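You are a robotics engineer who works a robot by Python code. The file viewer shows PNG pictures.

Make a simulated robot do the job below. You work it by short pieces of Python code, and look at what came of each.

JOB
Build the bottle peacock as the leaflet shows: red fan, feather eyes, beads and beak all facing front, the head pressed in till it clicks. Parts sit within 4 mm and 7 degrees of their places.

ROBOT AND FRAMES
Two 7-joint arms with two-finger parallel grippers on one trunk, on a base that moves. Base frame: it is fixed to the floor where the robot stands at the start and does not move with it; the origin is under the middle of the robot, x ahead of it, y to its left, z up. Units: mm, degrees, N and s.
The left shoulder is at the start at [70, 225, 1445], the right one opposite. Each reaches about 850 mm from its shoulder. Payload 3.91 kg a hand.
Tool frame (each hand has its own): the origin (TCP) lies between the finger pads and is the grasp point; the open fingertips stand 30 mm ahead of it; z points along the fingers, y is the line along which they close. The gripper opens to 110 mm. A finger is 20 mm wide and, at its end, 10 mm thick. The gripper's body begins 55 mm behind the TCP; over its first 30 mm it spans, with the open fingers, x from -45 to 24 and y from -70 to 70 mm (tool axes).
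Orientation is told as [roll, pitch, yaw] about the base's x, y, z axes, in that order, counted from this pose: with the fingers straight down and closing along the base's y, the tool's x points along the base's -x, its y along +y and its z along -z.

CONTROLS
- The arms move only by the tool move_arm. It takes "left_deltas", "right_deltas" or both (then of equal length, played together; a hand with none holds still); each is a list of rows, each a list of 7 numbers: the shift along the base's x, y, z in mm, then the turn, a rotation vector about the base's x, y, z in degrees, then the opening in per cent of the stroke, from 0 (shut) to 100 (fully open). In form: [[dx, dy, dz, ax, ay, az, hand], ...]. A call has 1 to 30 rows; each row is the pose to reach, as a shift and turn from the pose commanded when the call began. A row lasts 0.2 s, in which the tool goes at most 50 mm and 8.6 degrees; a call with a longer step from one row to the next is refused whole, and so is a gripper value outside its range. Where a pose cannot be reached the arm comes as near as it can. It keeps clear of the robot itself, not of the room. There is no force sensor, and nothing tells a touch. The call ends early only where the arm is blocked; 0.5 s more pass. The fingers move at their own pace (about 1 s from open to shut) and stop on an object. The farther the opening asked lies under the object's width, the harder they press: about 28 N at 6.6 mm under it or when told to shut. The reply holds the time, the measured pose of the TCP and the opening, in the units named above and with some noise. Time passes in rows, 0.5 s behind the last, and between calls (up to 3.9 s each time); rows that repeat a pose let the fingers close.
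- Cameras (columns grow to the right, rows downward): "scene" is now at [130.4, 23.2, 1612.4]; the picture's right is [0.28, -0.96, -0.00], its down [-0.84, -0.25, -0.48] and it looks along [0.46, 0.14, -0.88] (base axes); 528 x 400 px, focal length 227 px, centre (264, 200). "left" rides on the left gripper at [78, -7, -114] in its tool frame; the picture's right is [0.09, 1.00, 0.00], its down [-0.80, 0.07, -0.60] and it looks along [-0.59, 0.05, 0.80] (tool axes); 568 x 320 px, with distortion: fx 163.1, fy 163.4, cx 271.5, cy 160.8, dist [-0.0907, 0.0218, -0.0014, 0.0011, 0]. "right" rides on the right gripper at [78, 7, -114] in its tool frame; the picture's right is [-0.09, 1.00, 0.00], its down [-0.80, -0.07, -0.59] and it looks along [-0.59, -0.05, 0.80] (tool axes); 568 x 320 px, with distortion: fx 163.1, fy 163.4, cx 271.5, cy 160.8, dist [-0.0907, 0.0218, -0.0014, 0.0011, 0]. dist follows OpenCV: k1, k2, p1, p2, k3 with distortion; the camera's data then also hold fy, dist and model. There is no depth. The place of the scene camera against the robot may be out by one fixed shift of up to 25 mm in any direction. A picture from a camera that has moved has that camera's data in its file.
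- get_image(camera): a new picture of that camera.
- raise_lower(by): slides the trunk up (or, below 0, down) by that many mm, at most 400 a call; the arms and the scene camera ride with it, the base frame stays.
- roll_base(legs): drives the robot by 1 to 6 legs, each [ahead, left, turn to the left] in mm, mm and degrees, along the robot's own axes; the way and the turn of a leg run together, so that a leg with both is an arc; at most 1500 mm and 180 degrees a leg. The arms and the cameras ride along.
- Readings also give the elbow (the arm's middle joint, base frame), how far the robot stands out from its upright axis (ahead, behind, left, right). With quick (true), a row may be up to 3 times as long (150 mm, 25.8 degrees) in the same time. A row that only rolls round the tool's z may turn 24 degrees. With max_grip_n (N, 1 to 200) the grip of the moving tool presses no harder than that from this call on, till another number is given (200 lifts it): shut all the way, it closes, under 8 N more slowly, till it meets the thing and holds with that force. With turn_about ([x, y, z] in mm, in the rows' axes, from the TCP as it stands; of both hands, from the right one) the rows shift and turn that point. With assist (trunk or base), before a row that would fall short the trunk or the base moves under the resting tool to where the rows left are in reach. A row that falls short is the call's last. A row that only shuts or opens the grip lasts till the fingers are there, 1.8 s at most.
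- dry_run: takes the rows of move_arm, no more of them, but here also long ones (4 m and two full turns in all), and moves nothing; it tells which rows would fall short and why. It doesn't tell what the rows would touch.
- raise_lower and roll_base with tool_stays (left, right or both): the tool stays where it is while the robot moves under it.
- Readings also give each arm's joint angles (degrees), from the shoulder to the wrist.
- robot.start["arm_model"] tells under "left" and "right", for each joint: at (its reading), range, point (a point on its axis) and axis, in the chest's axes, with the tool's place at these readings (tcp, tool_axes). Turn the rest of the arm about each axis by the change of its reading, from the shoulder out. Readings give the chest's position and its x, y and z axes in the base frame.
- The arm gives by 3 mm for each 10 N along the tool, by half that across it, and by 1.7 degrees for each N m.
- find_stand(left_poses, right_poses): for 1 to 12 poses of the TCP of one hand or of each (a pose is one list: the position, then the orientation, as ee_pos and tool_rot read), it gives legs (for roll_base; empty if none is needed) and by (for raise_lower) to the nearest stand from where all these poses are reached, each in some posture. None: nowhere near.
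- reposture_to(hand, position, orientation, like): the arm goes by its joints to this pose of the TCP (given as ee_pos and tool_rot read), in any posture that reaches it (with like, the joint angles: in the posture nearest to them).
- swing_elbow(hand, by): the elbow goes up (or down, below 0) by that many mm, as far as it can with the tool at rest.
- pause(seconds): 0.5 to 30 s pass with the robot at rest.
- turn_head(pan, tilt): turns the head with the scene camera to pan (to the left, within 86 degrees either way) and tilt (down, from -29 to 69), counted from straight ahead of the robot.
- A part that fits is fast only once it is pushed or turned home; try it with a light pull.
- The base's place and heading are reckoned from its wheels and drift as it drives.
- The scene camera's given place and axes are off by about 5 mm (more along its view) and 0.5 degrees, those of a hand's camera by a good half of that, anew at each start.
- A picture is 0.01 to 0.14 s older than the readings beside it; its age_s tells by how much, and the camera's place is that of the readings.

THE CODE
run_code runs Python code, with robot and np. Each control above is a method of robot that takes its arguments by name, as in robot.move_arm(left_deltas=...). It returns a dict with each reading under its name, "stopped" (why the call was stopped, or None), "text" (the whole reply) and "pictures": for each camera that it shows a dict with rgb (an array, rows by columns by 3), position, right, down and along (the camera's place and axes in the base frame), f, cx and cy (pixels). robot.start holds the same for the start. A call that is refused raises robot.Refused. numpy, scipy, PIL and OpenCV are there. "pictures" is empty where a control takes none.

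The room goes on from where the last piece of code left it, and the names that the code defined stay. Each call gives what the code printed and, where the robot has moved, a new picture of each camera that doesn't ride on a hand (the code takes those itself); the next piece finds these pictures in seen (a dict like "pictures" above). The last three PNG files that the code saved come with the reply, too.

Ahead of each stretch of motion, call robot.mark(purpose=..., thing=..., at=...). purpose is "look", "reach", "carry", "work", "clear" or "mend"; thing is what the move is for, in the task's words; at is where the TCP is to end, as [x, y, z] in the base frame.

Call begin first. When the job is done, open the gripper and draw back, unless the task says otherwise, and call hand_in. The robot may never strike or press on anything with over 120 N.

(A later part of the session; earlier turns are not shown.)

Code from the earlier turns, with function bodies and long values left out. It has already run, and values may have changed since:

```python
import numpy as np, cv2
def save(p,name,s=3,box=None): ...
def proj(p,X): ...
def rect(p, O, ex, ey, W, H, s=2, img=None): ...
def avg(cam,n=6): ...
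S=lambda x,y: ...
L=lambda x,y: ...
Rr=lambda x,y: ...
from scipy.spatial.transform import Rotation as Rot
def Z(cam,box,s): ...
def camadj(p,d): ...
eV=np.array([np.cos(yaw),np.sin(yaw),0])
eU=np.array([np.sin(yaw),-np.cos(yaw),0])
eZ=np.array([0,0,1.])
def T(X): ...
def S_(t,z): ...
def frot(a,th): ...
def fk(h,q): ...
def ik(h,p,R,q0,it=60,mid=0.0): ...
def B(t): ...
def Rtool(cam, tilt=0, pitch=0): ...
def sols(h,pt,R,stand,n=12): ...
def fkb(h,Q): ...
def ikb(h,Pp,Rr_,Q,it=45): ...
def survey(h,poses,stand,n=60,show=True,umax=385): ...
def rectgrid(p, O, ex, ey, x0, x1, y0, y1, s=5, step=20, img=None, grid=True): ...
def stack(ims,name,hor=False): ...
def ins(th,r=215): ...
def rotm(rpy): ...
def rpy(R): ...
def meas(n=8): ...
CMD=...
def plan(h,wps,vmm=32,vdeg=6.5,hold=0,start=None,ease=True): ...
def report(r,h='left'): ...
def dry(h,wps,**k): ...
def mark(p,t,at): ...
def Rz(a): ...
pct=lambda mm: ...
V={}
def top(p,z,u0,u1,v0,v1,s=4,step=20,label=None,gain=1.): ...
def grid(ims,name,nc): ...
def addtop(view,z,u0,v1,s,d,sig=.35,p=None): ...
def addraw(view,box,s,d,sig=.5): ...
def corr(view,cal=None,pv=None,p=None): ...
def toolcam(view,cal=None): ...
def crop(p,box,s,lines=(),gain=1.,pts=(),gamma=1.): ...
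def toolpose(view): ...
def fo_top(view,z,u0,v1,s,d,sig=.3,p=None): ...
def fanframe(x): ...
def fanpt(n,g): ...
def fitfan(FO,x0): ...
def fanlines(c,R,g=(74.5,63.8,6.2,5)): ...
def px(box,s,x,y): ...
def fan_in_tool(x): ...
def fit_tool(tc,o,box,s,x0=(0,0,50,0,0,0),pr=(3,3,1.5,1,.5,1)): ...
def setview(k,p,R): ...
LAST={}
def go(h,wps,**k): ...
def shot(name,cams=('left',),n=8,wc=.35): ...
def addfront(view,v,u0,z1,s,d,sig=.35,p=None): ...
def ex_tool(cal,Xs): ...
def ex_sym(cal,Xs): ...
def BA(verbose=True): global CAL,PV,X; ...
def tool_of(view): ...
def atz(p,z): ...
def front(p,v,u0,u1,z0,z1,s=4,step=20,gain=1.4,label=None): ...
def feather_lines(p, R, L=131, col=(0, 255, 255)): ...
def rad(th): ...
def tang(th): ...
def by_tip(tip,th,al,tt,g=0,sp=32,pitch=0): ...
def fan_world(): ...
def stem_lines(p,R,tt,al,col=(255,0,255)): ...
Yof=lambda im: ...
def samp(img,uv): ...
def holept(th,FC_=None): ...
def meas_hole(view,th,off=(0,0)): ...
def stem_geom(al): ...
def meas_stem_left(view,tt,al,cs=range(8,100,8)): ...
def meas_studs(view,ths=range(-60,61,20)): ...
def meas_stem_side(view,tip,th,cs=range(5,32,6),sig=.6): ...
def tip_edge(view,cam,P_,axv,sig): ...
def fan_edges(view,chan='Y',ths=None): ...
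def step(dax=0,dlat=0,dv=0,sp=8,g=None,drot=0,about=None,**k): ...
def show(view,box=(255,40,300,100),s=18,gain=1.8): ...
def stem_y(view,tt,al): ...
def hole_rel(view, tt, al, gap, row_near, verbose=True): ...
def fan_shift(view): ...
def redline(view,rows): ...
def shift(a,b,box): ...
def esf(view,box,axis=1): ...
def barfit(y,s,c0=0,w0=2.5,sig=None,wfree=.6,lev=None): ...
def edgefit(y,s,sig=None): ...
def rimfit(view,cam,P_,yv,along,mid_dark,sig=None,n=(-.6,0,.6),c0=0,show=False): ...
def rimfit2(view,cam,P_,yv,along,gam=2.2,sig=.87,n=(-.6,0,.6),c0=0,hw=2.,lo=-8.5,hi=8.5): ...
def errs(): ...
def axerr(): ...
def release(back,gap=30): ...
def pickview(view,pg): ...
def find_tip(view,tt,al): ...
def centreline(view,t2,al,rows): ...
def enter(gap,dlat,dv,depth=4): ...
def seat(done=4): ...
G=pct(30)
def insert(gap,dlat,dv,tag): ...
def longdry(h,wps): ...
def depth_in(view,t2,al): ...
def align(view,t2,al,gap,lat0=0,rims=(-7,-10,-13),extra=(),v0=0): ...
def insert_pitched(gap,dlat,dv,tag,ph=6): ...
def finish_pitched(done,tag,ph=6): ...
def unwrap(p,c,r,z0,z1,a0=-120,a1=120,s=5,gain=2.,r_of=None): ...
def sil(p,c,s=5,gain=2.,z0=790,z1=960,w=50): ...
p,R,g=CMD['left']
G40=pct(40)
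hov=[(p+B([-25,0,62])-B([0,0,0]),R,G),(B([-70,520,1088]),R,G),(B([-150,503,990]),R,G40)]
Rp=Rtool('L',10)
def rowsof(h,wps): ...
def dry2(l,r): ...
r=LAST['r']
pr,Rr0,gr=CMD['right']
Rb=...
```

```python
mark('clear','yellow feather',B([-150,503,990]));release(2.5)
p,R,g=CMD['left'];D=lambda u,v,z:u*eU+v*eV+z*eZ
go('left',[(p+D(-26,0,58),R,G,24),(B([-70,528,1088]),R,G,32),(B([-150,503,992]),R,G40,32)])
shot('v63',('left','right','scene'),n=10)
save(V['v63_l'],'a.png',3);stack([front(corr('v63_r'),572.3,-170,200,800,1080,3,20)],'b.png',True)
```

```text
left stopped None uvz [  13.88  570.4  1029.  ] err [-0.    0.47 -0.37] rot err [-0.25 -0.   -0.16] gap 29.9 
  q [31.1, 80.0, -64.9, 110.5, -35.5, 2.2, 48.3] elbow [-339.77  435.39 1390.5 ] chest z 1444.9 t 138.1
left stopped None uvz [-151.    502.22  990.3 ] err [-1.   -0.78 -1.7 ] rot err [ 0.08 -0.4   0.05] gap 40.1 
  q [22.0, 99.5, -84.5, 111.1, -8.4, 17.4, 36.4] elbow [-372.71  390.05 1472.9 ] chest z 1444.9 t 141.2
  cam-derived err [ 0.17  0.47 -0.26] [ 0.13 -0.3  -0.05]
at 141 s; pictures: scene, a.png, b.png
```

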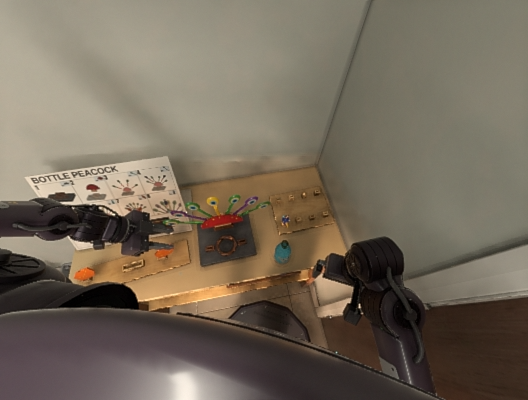

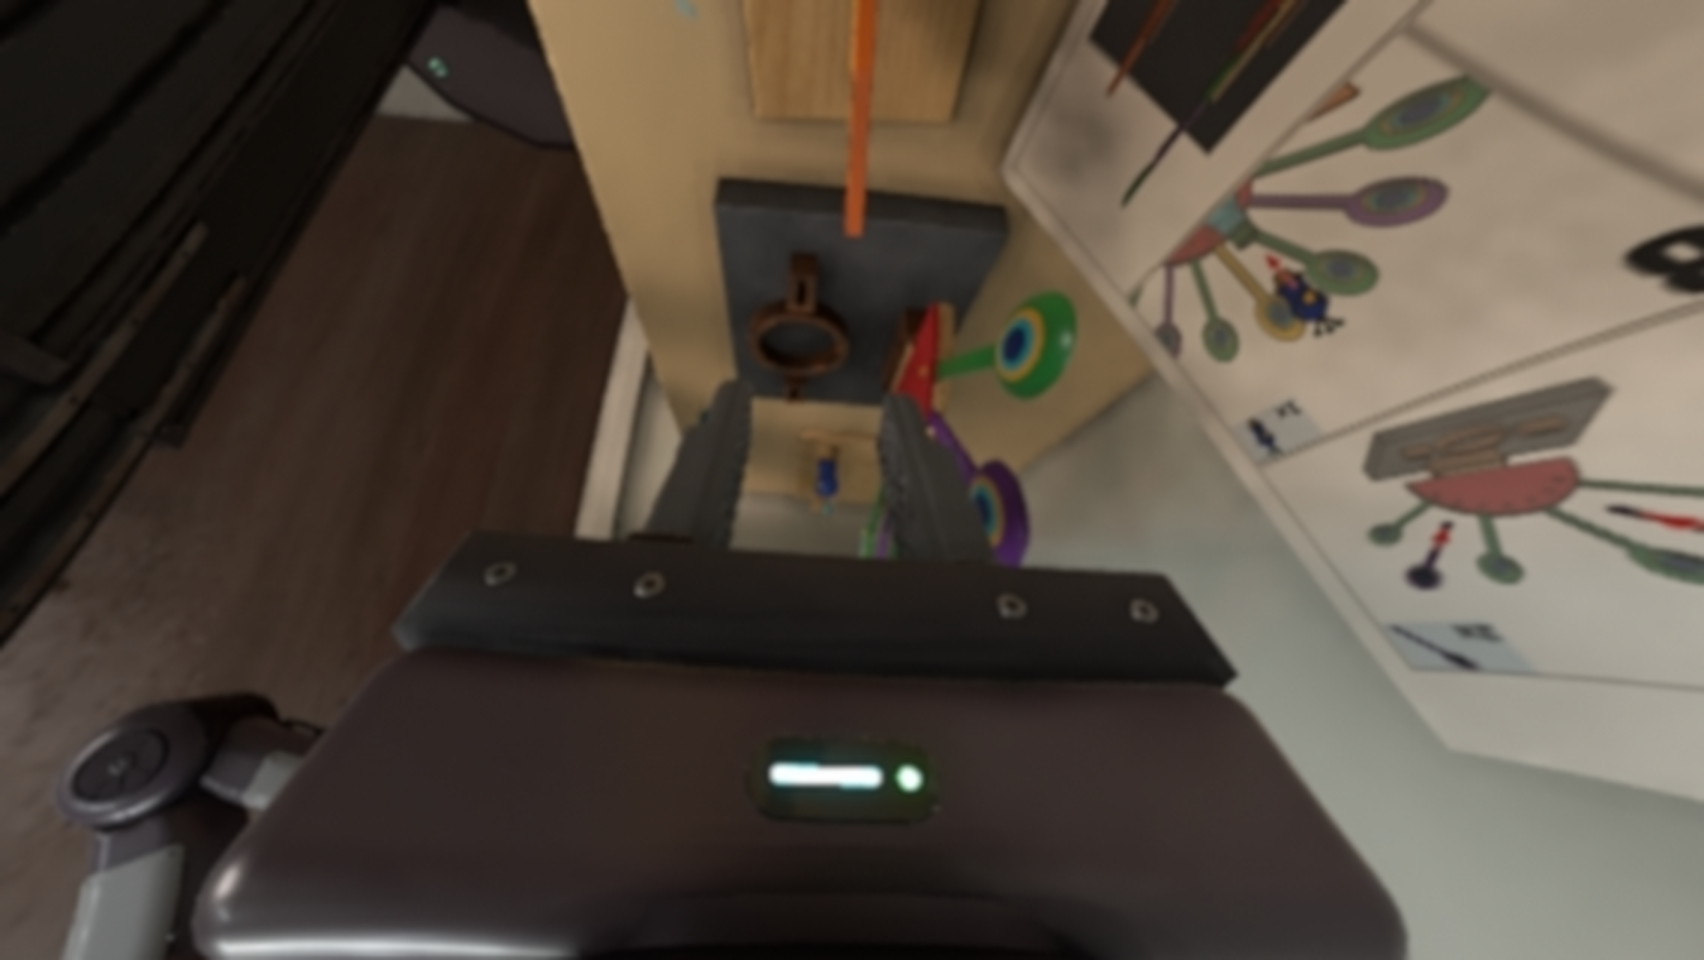

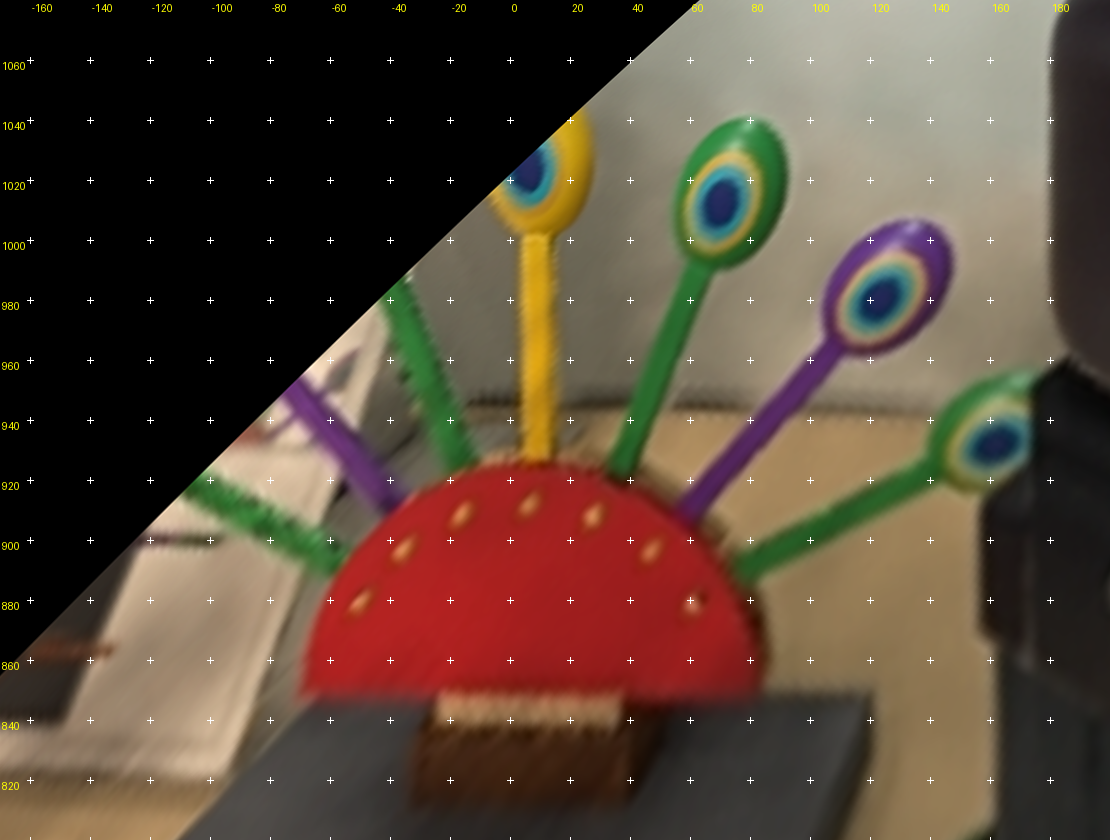

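```python
Rb=Rz(10)@Rtool('F',0,38);zb=Rb[:,2];pb=B([201,422,940])
wps=[(pb-60*zb,Rb,pct(56),30)]
dry('right',wps)
mark('reach','bottle',pb);go('right',wps)
shot('v64',('right',),n=12)
save(V['v64_r'],'a.png',3)
stack([unwrap(corr('v64_r'),(201,422),27.5,795,910,-100,100,6),sil(corr('v64_r'),(201,422),5)],'b.png',True)
```

```text
10 rows: every row is in reach
right stopped stopped in row 8 (right hand): the arm was blocked; the commanded pose is now the measured one uvz [ 236.16  347.44 1011.2 ] err [ 28.74 -38.19  23.92] rot err [-13.84   2.46 -13.51] gap 65.1 
  q [-12.7, 28.4, -43.5, 123.8, -7.9, -71.0, 35.3] elbow [ 374.08  -68.08 1176.6 ] chest z 1444.8 t 143.1
time: 143.1
left_ee_pos: [450.6, 268.4, 990.3]
left_tool_rot: [0.1, -33.4, -75.9]
left_finger_gap: 40.1
left_joint angles: [22.0, 99.5, -84.5, 111.1, -8.4, 17.3, 36.4]
left_elbow: [290.7, 458.7, 1473.6]
right_ee_pos: [394.5, -144.4, 1011.2]
right_tool_rot: [3.5, -24.3, 8.7]
right_finger_gap: 65.1
right_joint angles: [-12.7, 28.4, -43.5, 123.8, -7.9, -71.0, 35.3]
right_elbow: [25.1, -379.4, 1176.6]
right joints allow a turn about the tool's z of: [140.0, -340.0]
trunk travel left (down, up): [-94
at 143 s; pictures: scene, a.png, b.png
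```

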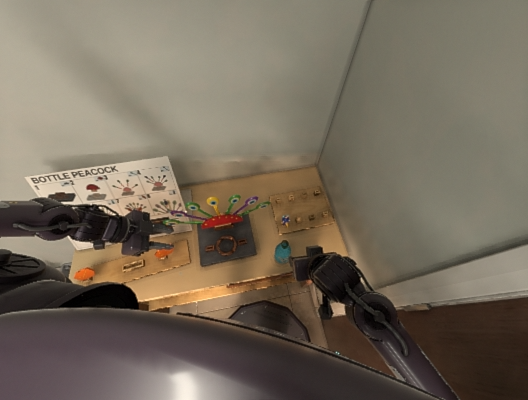

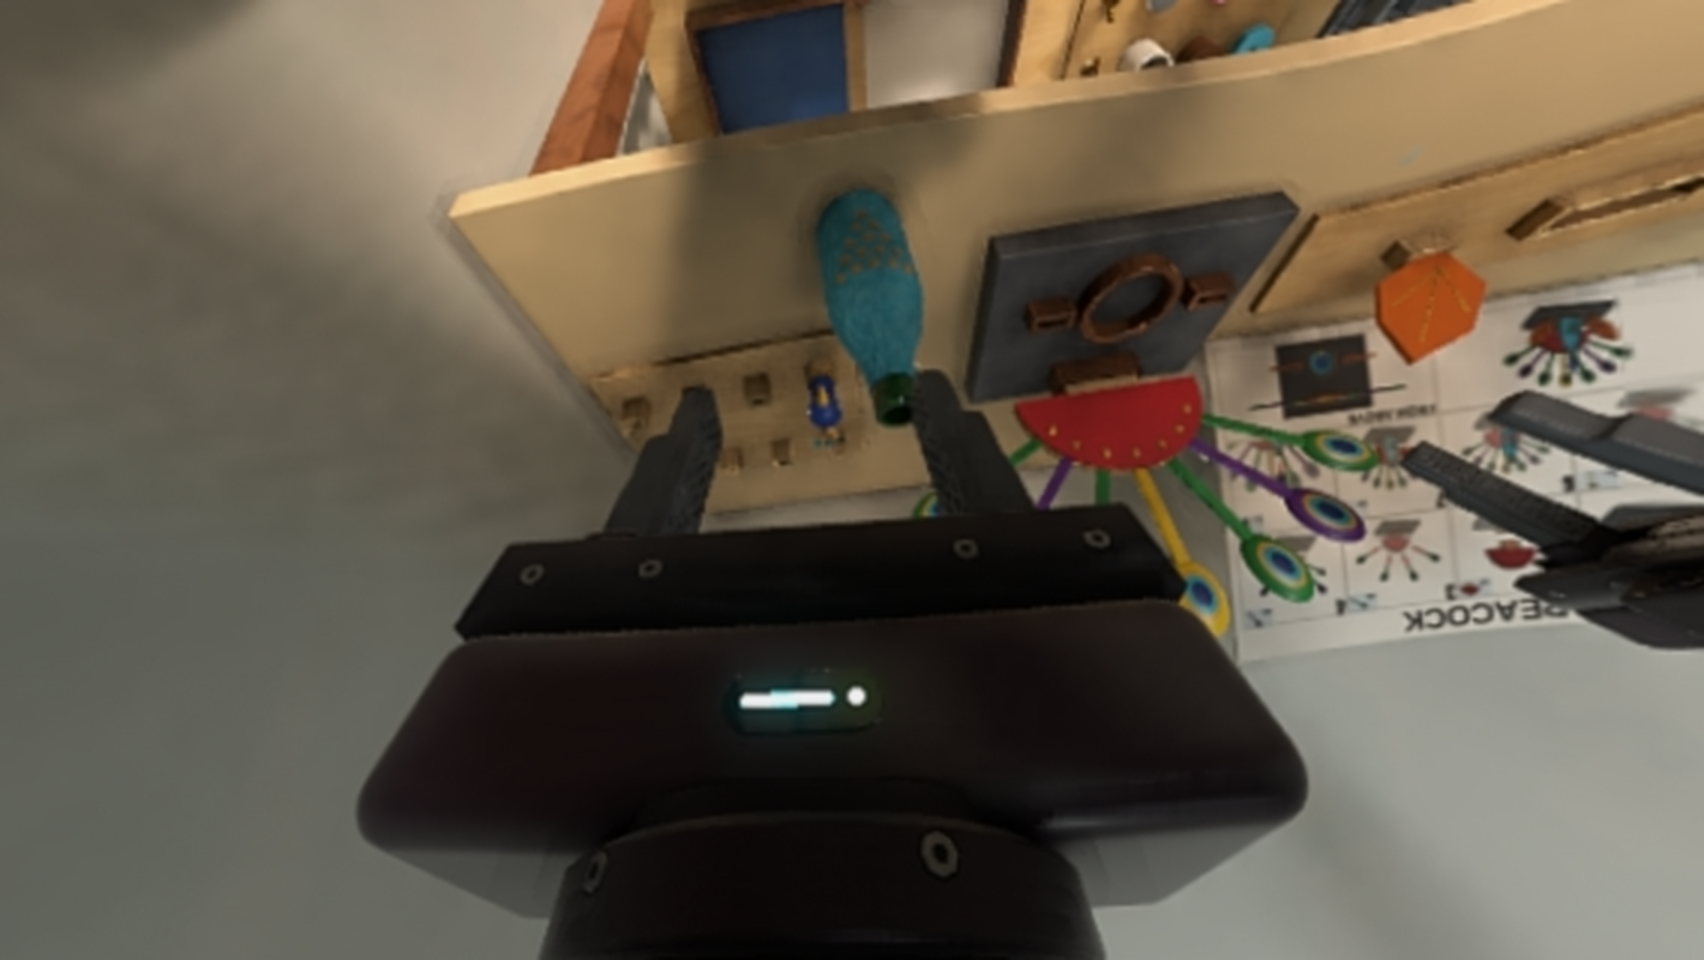

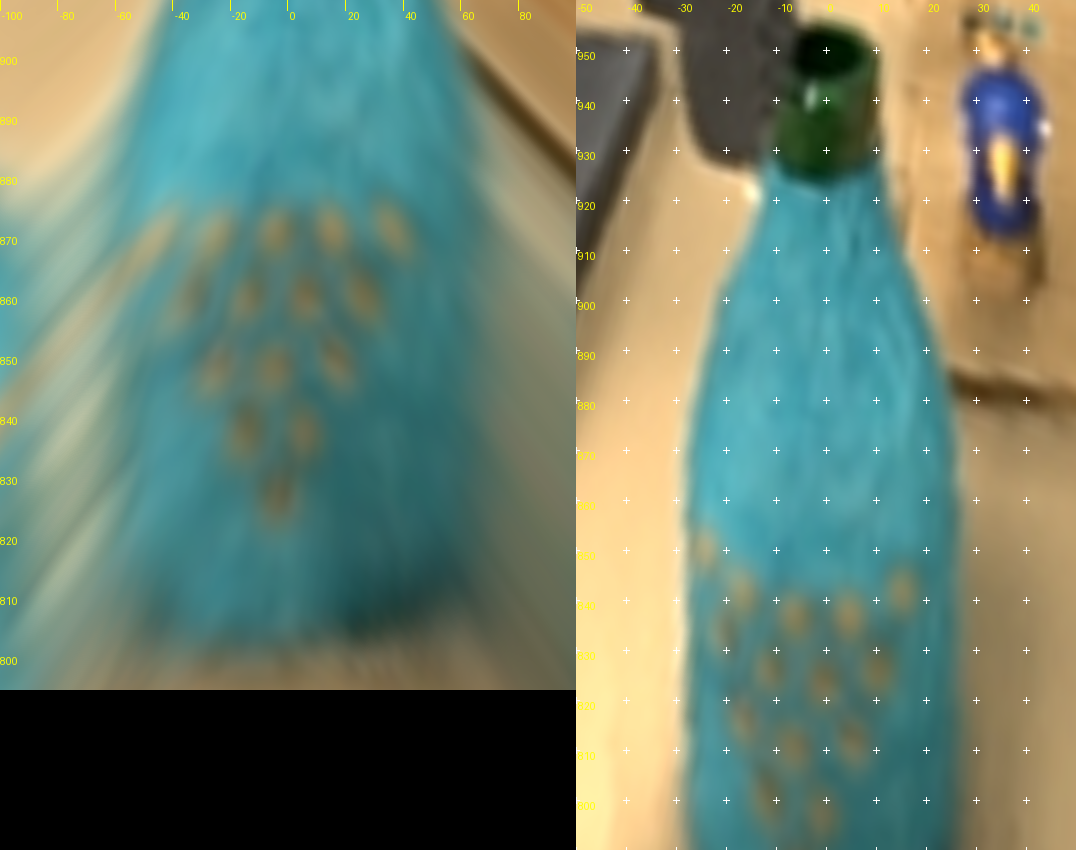

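```python
print(LAST['r']['text'])
shot('v64',('right','scene'),n=20)
stack([front(corr('v64_r'),509,-250,-130,790,930,6,10),front(corr('v21_l'),509,-250,-130,790,930,6,10)],'a.png',True)
save(V['v21_l'],'b.png',2.5);save(V['v64_s'],'c.png',3)
```

```text
time: 143.1
left_ee_pos: [450.6, 268.4, 990.3]
left_tool_rot: [0.1, -33.4, -75.9]
left_finger_gap: 40.1
left_joint angles: [22.0, 99.5, -84.5, 111.1, -8.4, 17.3, 36.4]
left_elbow: [290.7, 458.7, 1473.6]
right_ee_pos: [394.5, -144.4, 1011.2]
right_tool_rot: [3.5, -24.3, 8.7]
right_finger_gap: 65.1
right_joint angles: [-12.7, 28.4, -43.5, 123.8, -7.9, -71.0, 35.3]
right_elbow: [25.1, -379.4, 1176.6]
right joints allow a turn about the tool's z of: [140.0, -340.0]
trunk travel left (down, up): [-940.0, 0.0]
robot x, y, heading: [94.6, -30.3, -14.9]
stands out: [355.0, 265.0, 585.0, 429.0]
chest position: [97.5, -30.4, 1444.8]
chest axes: [[0.9662, -0.258, -0.0014], [0.258, 0.9662, -0.0022], [0.0019, 0.0017, 1.0]]
head pan, tilt: [16.4, 61.3]
stopped in row 8 (right hand): the arm was blocked; the commanded pose is now the measured one
at 143 s; pictures: a.png, b.png, c.png
```

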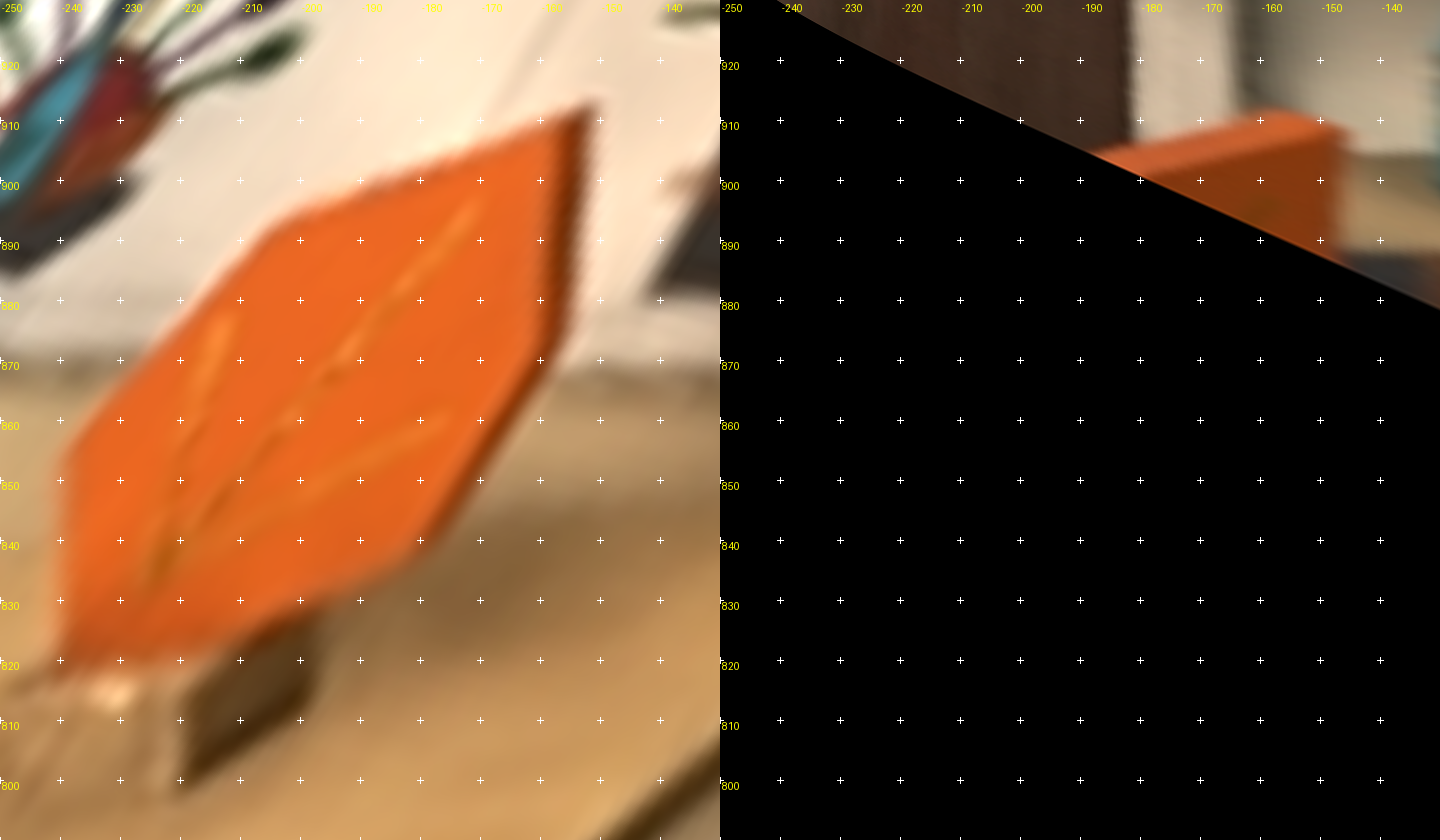

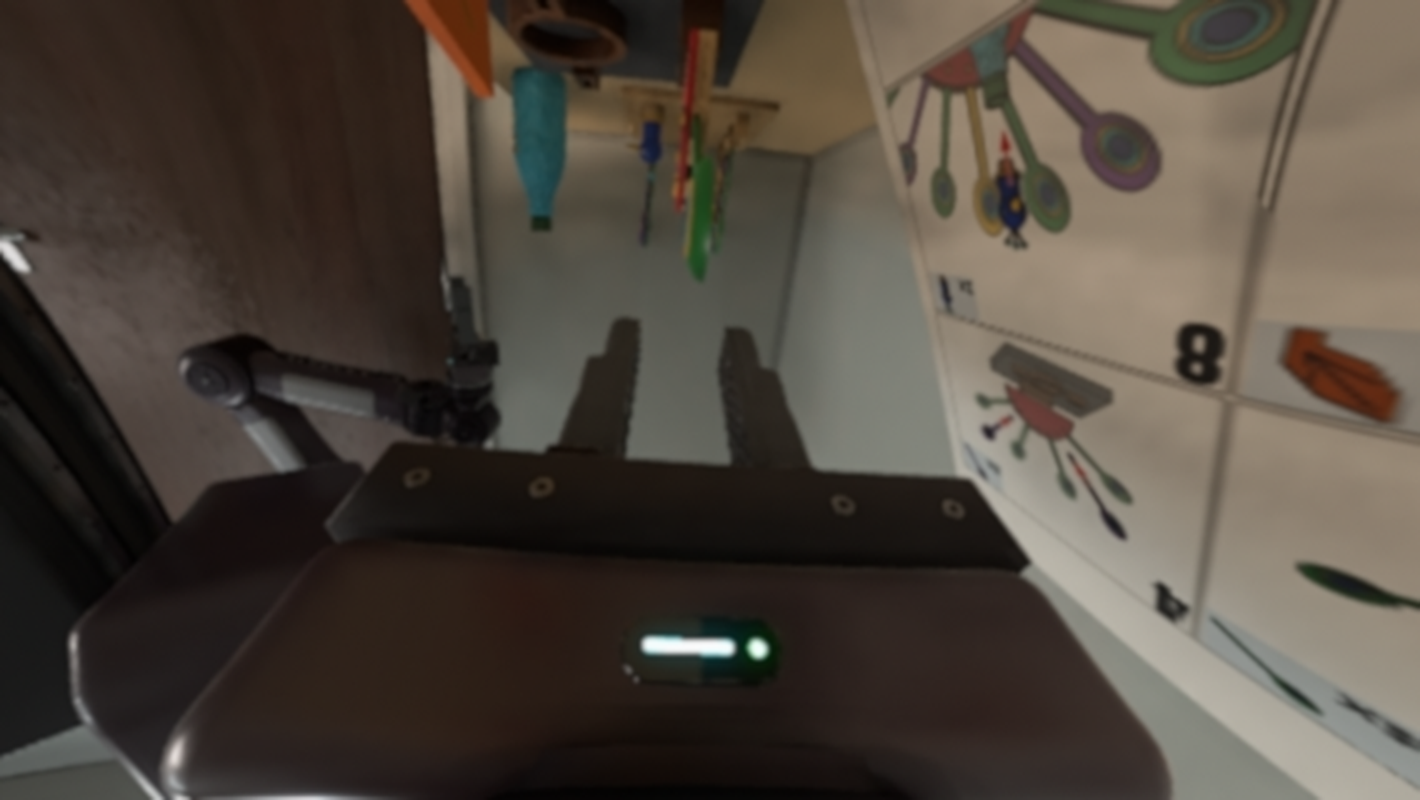

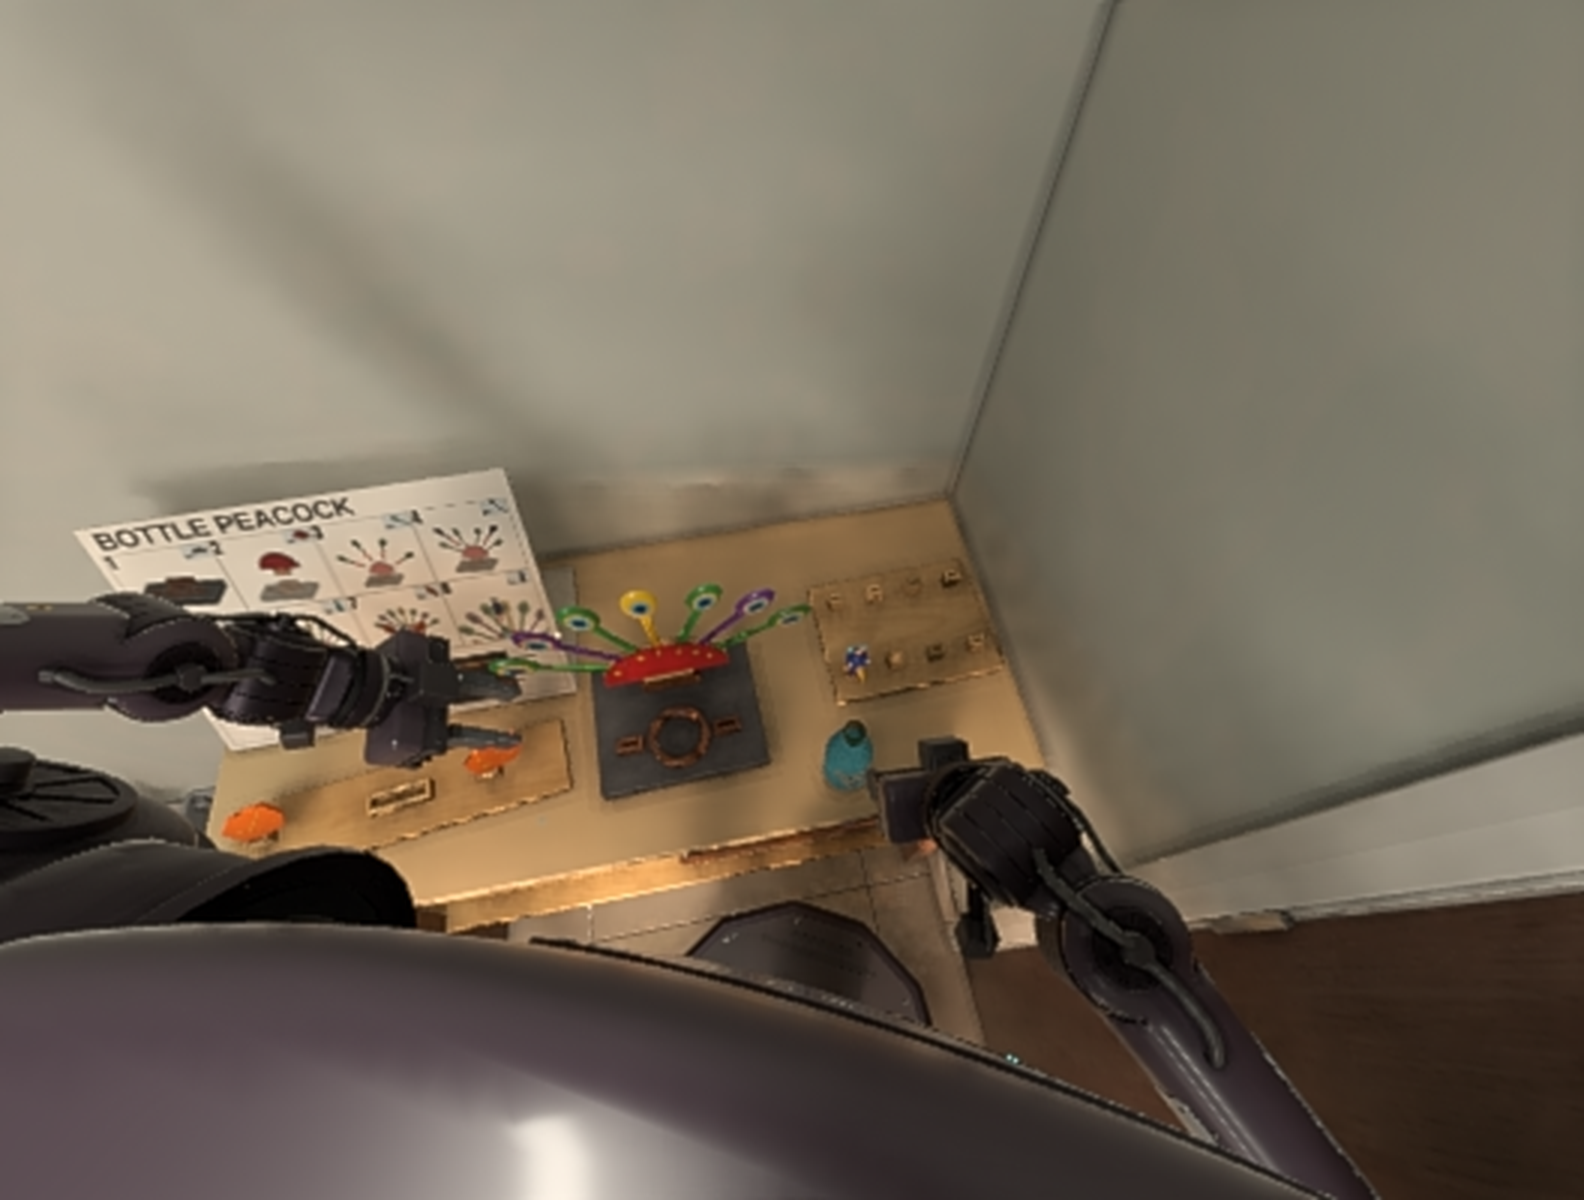

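```python
print(proj(corr('v63_r'),np.array([B([12,494,971]),B([12,494,1000]),B([12,494,1040]),B([-46,494,840]),B([70,494,840])])))
mark('mend','right arm away from the door',[340.3,-219.1,1052])
r=robot.reposture_to(hand='right',position=[340.3,-219.1,1052.],orientation=[0,0,-15.],like=[-24.5,8.8,-22.1,131.4,-6.1,-105.7,29.5]);LAST['r']=r
print(r['text']);CMD['right']=[pr,Rr0,pct(65)]
shot('v65',('left','right'),n=10,wc=0)
stack([top(corr('v63_l'),837,-70,90,440,560,5,10,gain=1.8),top(corr('v65_l'),837,-70,90,440,560,5,10,gain=1.8)],'a.png',True)
stack([top(corr('v63_r'),837,-70,90,440,560,5,10,gain=1.8),top(corr('v65_r'),837,-70,90,440,560,5,10,gain=1.8)],'b.png',True)
```

```text
[[509.56 132.83]
 [543.6  142.08]
 [631.05 160.22]
 [465.48  90.29]
 [407.08 119.43]]
time: 145.2
left_ee_pos: [450.3, 268.4, 990.4]
left_tool_rot: [0.1, -33.4, -75.9]
left_finger_gap: 40.1
left_joint angles: [22.0, 99.5, -84.5, 111.1, -8.4, 17.3, 36.4]
left_elbow: [290.7, 458.7, 1473.6]
right_ee_pos: [341.0, -219.2, 1052.4]
right_tool_rot: [-0.2, -0.2, -14.9]
right_finger_gap: 65.1
right_joint angles: [-24.3, 9.9, -22.8, 131.4, -4.3, -105.3, 28.9]
right_elbow: [-8.0, -284.4, 1164.2]
trunk travel left (down, up): [-940.0, 0.0]
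robot x, y, heading: [94.6, -30.3, -15.0]
stands out: [335.0, 265.0, 584.0, 333.0]
chest position: [97.4, -31.1, 1444.9]
chest axes: [[0.9661, -0.258, -0.0015], [0.258, 0.9661, -0.0017], [0.0019, 0.0012, 1.0]]
head pan, tilt: [16.4, 61.3]
  cam-derived err [ 0.56  0.35 -0.14] [ 0.14 -0.31 -0.06]
at 145 s; pictures: scene, a.png, b.png
```

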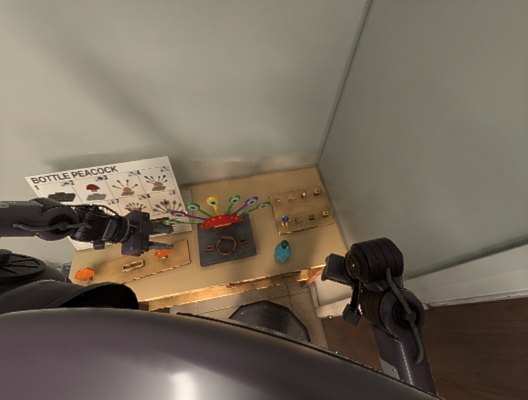

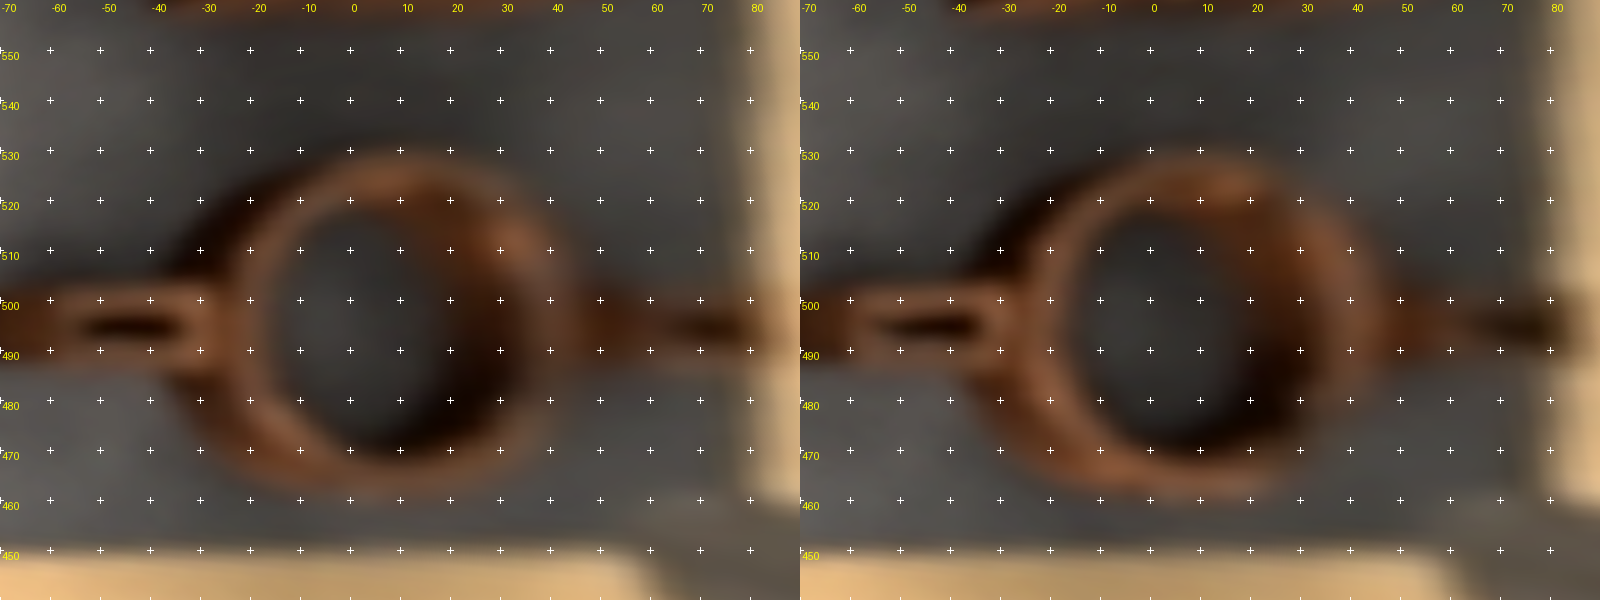

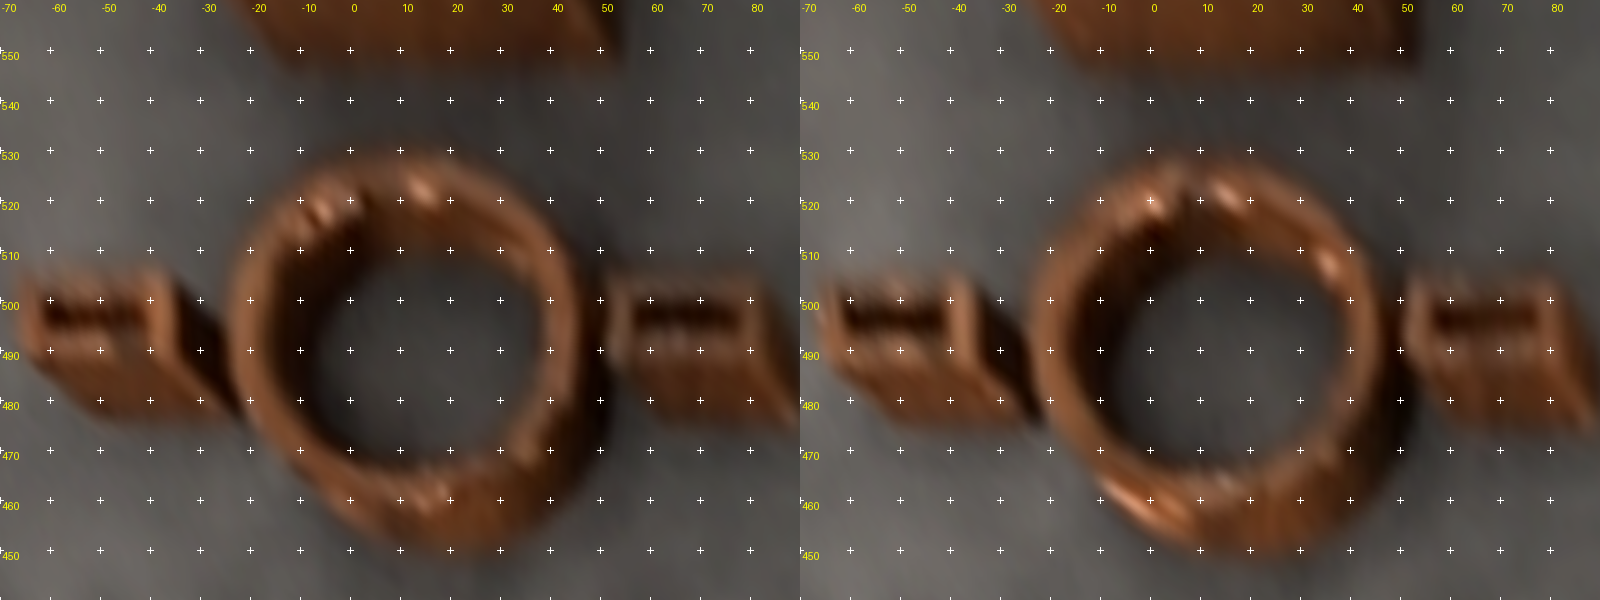

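```python
def silfit(p,c,zs,r0,chan=None,w=8):
    # returns per z: centre offset along e (right of the view), radius
    c3=B([c[0],c[1],0]);d=c3-p['position'];d[2]=0;Dd=np.linalg.norm(d);d/=Dd;e=np.cross(d,eZ);rgb=p['rgb'].astype(float)
    I=(rgb[...,0]-rgb[...,2]) if chan is None else chan(rgb);out=[]
    for z in zs:
        ed=[]
        for sg in(-1,1):
            s=np.arange(-w,w+.01,.25);P_=c3+z*eZ+(sg*r0+s)[:,None]*e
            y=np.mean([samp(I,proj(p,P_+k*eZ)) for k in(-3,-1,1,3)],0);mmpx=1/np.linalg.norm(proj(p,P_[0]+e)-proj(p,P_[0]));x=edgefit(y,s,1.3*mmpx);ed.append(sg*r0+x[0])
        out.append([z,np.mean(ed),(ed[1]-ed[0])/2*np.cos(np.arcsin(r0/Dd))])
    return np.array(out),e
A_=[];b_=[]
for v in['v64_r','v61_l','v21_l','v14_l','v65_r']:
    o,e=silfit(corr(v),(201,422),[810,830,850],27);print(v,T(e).round(2),o[:,1:].round(1).tolist());A_.append(T(e)[:2]);b_.append(np.median(o[:,1]))
BC=np.array([201,422])+np.linalg.lstsq(np.array(A_),np.array(b_),rcond=None)[0];print(BC,np.array(A_)@(BC-[201,422])-b_)
o,e=silfit(corr('v64_r'),(201,422),[810,830,850],27);c64=np.array([201,422])+np.median(o[:,1])*T(e)[:2]
stack([unwrap(corr('v64_r'),c64,27.5,815,885,-60,60,12)],'a.png',True)
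for yw,ph in((-40,35),(-50,30),(-45,35)):
    Rb=Rz(yw)@Rtool('F',0,ph);zb=Rb[:,2];pb=B([*BC,940])
    print(yw,ph,longdry('left',[(B([20,420,1000]),Rb,50),(pb-60*zb,Rb,50),(pb,Rb,50),(pb+D(-5,0,25),Rb,0),(B([140,445,997]),Rb,0),(B([12,494,990]),Rb,0),(B([12,494,958]),Rb,0)])[:300])
```

```text
v64_r [0.99 0.12 0.  ] [[-0.8, 27.2], [-1.2, 27.4], [-0.9, 27.2]]
v61_l [-0.41 -0.91  0.  ] [[1.3, 26.8], [1.6, 27.1], [1.1, 26.5]]
v21_l [-0.28 -0.96  0.  ] [[0.3, 26.0], [0.0, 25.9], [-0.1, 25.4]]
v14_l [-0.27 -0.96  0.  ] [[0.5, 25.6], [0.1, 25.9], [0.2, 25.9]]
v65_r [0.98 0.22 0.  ] [[-3.1, 27.9], [-3.1, 28.0], [-1.6, 26.0]]
[198.89 422.16] [-1.15 -0.59  0.43  0.24  1.1 ]
-40 35 every row is in reach
-50 30 every row is in reach
-45 35 every row is in reach
at 145 s; pictures: scene, a.png
```

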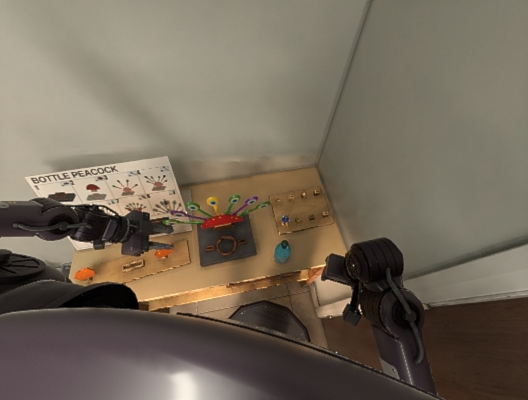

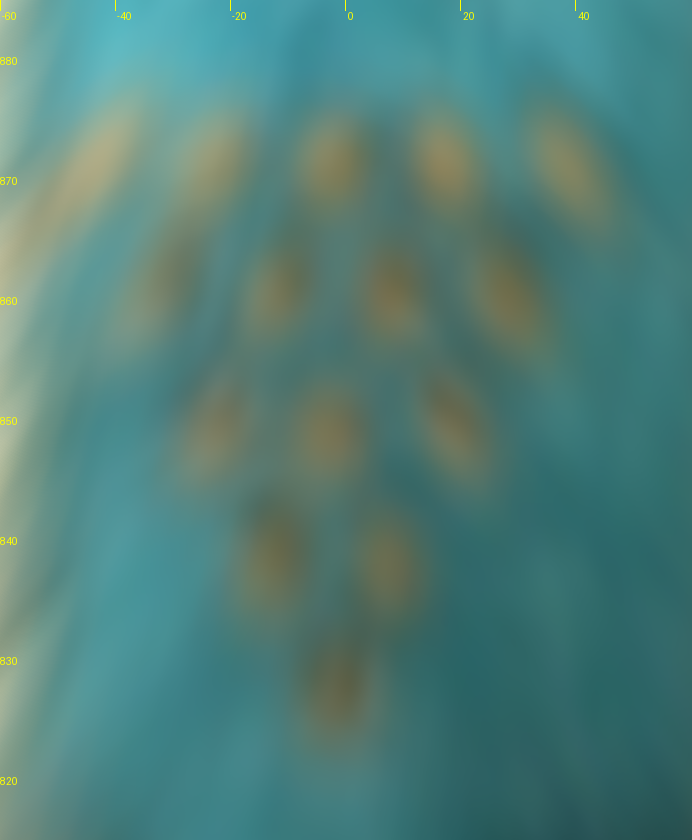

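```python
Rb=Rz(-42)@Rtool('F',0,35);zb=Rb[:,2];pb=B([199.5,421.8,941]);R=CMD['left'][1]
Rm=Rot.from_matrix([R,Rb]).mean(weights=[.4,.6]).as_matrix()
mark('reach','bottle',pb)
go('left',[(B([-10,432,1003]),Rm,pct(50),36),(pb-55*zb+D(-8,0,-4),Rb,pct(54),32),(pb,Rb,pct(46),18)])
shot('v66',('left','right'),n=10,wc=0)
save(V['v66_l'],'a.png',3)
stack([sil(corr('v66_l'),(199.5,421.8),5),unwrap(corr('v66_l'),(199.5,421.8),27.5,815,885,-80,40,8)],'b.png',True)
o,e=silfit(corr('v66_l'),(199.5,421.8),[820,840,860],27);print(T(e),o)
```

```text
left stopped None uvz [200.66 422.03 942.4 ] err [1.16 0.23 1.4 ] rot err [ 0.09 -0.19  0.04] gap 45.8 
  q [18.0, 35.6, -84.0, 106.2, 24.6, -59.2, 51.2] elbow [-204.78  403.44 1202.5 ] chest z 1444.6 t 149.2
  cam-derived err [ 1.84 -1.13  0.36] [ 0.12 -0.22 -0.09]
[ 0.79 -0.62  0.  ] [[820.     0.75  27.4 ]
 [840.    -4.06  22.73]
 [860.    -1.91  24.58]]
at 149 s; pictures: scene, a.png, b.png
```

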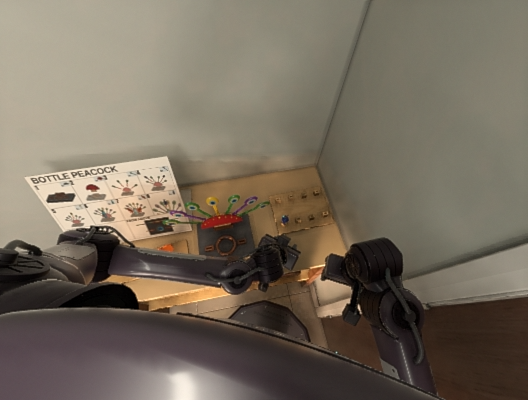

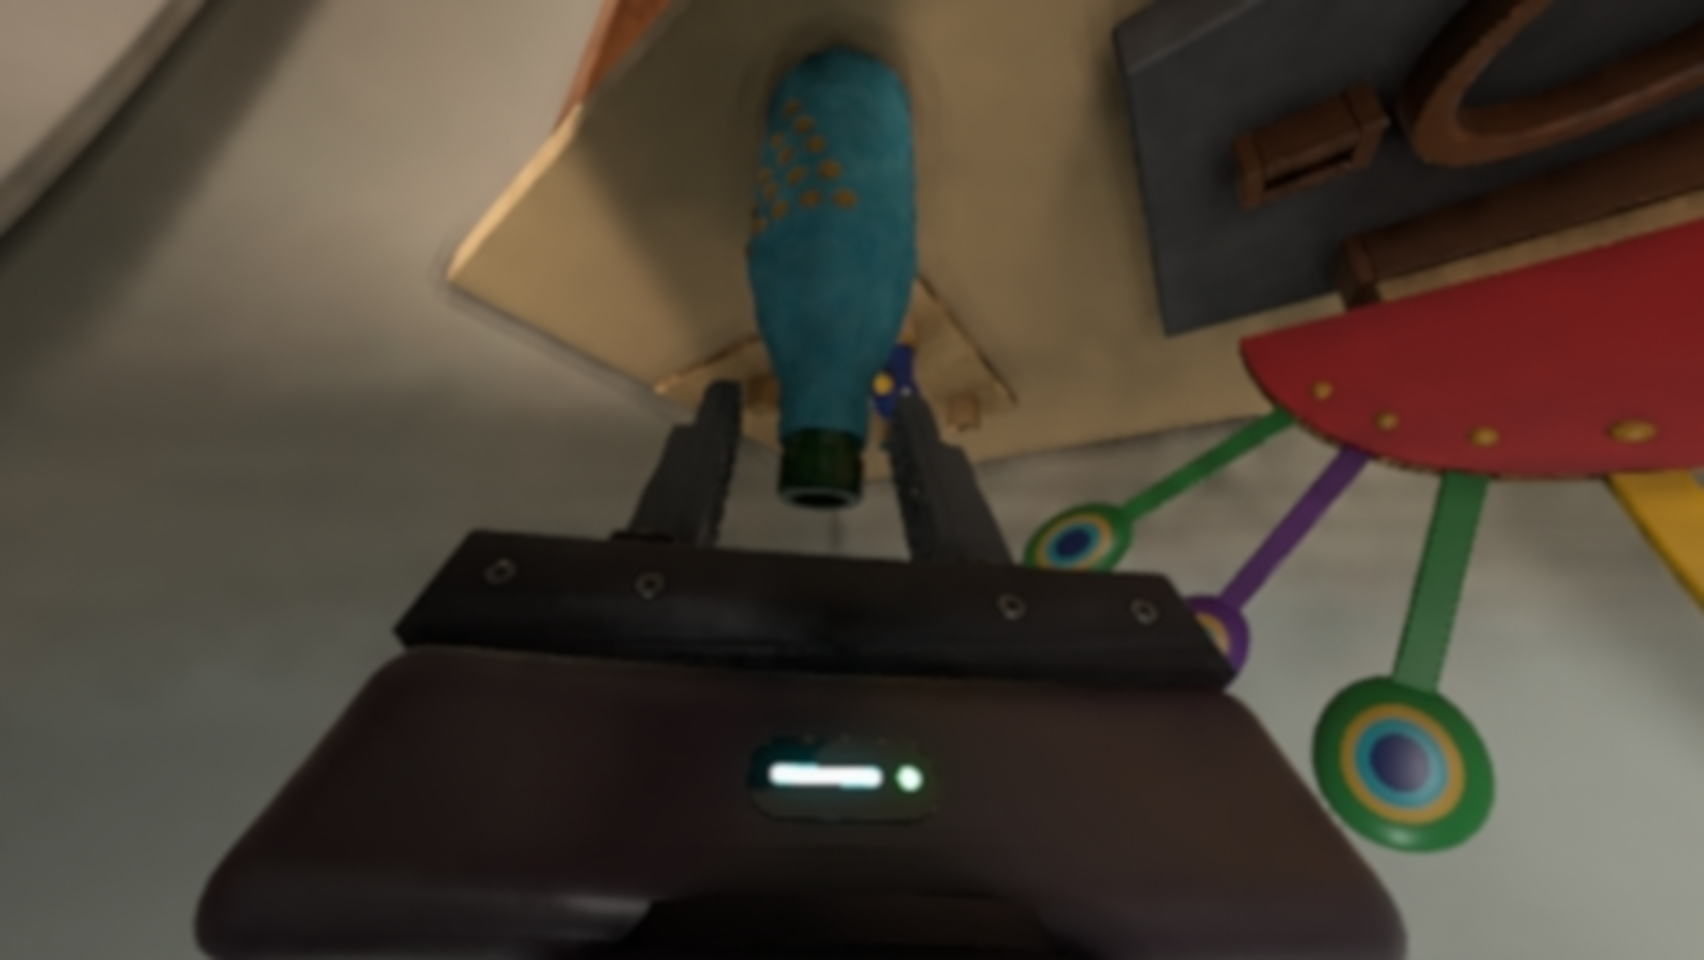

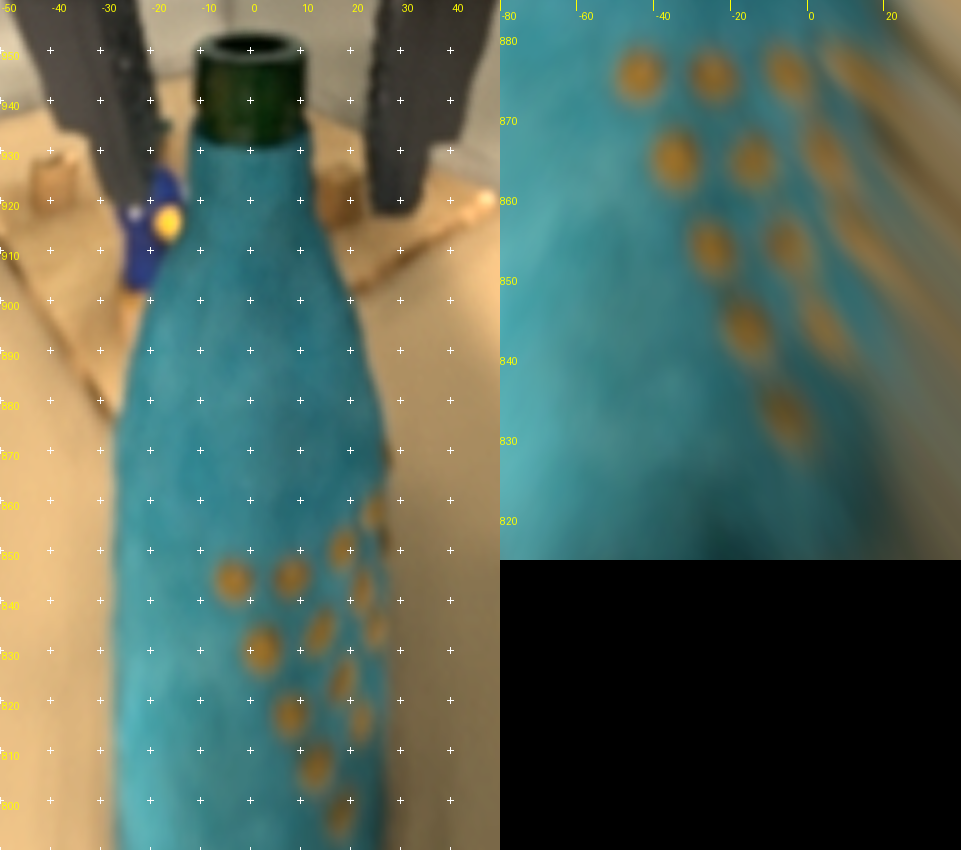

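```python
e=np.cross(np.array([zb[0],zb[1],0])/np.hypot(*zb[:2]),eZ)
pb2=pb-0.9*e-0.8*eZ
go('left',[(pb2,Rb,pct(36))],ease=False);go('left',[(pb2,Rb,0)],ease=False) if False else None
r=robot.move_arm(left_deltas=[[0,0,0,0,0,0,0]]);CMD['left'][2]=0;LAST['r']=r;report(r)
shot('v67',('left','right'),n=10,wc=0)
stack([sil(corr('v66_l'),(199.5,421.8),5),sil(corr('v67_l'),(199.5,421.8),5),sil(corr('v67_r'),(199.5,421.8),5)],'a.png',True)
```

```text
left stopped None uvz [199.93 422.42 940.9 ] err [1.1  0.02 0.7 ] rot err [ 0.02 -0.13  0.04] gap 35.8 
  q [17.8, 36.0, -83.4, 106.4, 23.9, -59.0, 51.5] elbow [-208.01  401.68 1202.2 ] chest z 1444.6 t 150.5
left stopped None uvz [200.17 422.57 941.4 ] err [1.34 0.16 1.2 ] rot err [ 0.57 -0.41 -0.04] gap 24.8 
  q [18.3, 35.9, -84.5, 106.3, 25.5, -59.0, 50.8] elbow [-208.45  399.52 1203.  ] chest z 1444.6 t 151.3
  cam-derived err [0.67 0.55 0.93] [ 0.55 -0.28  0.01]
at 151 s; pictures: scene, a.png
```

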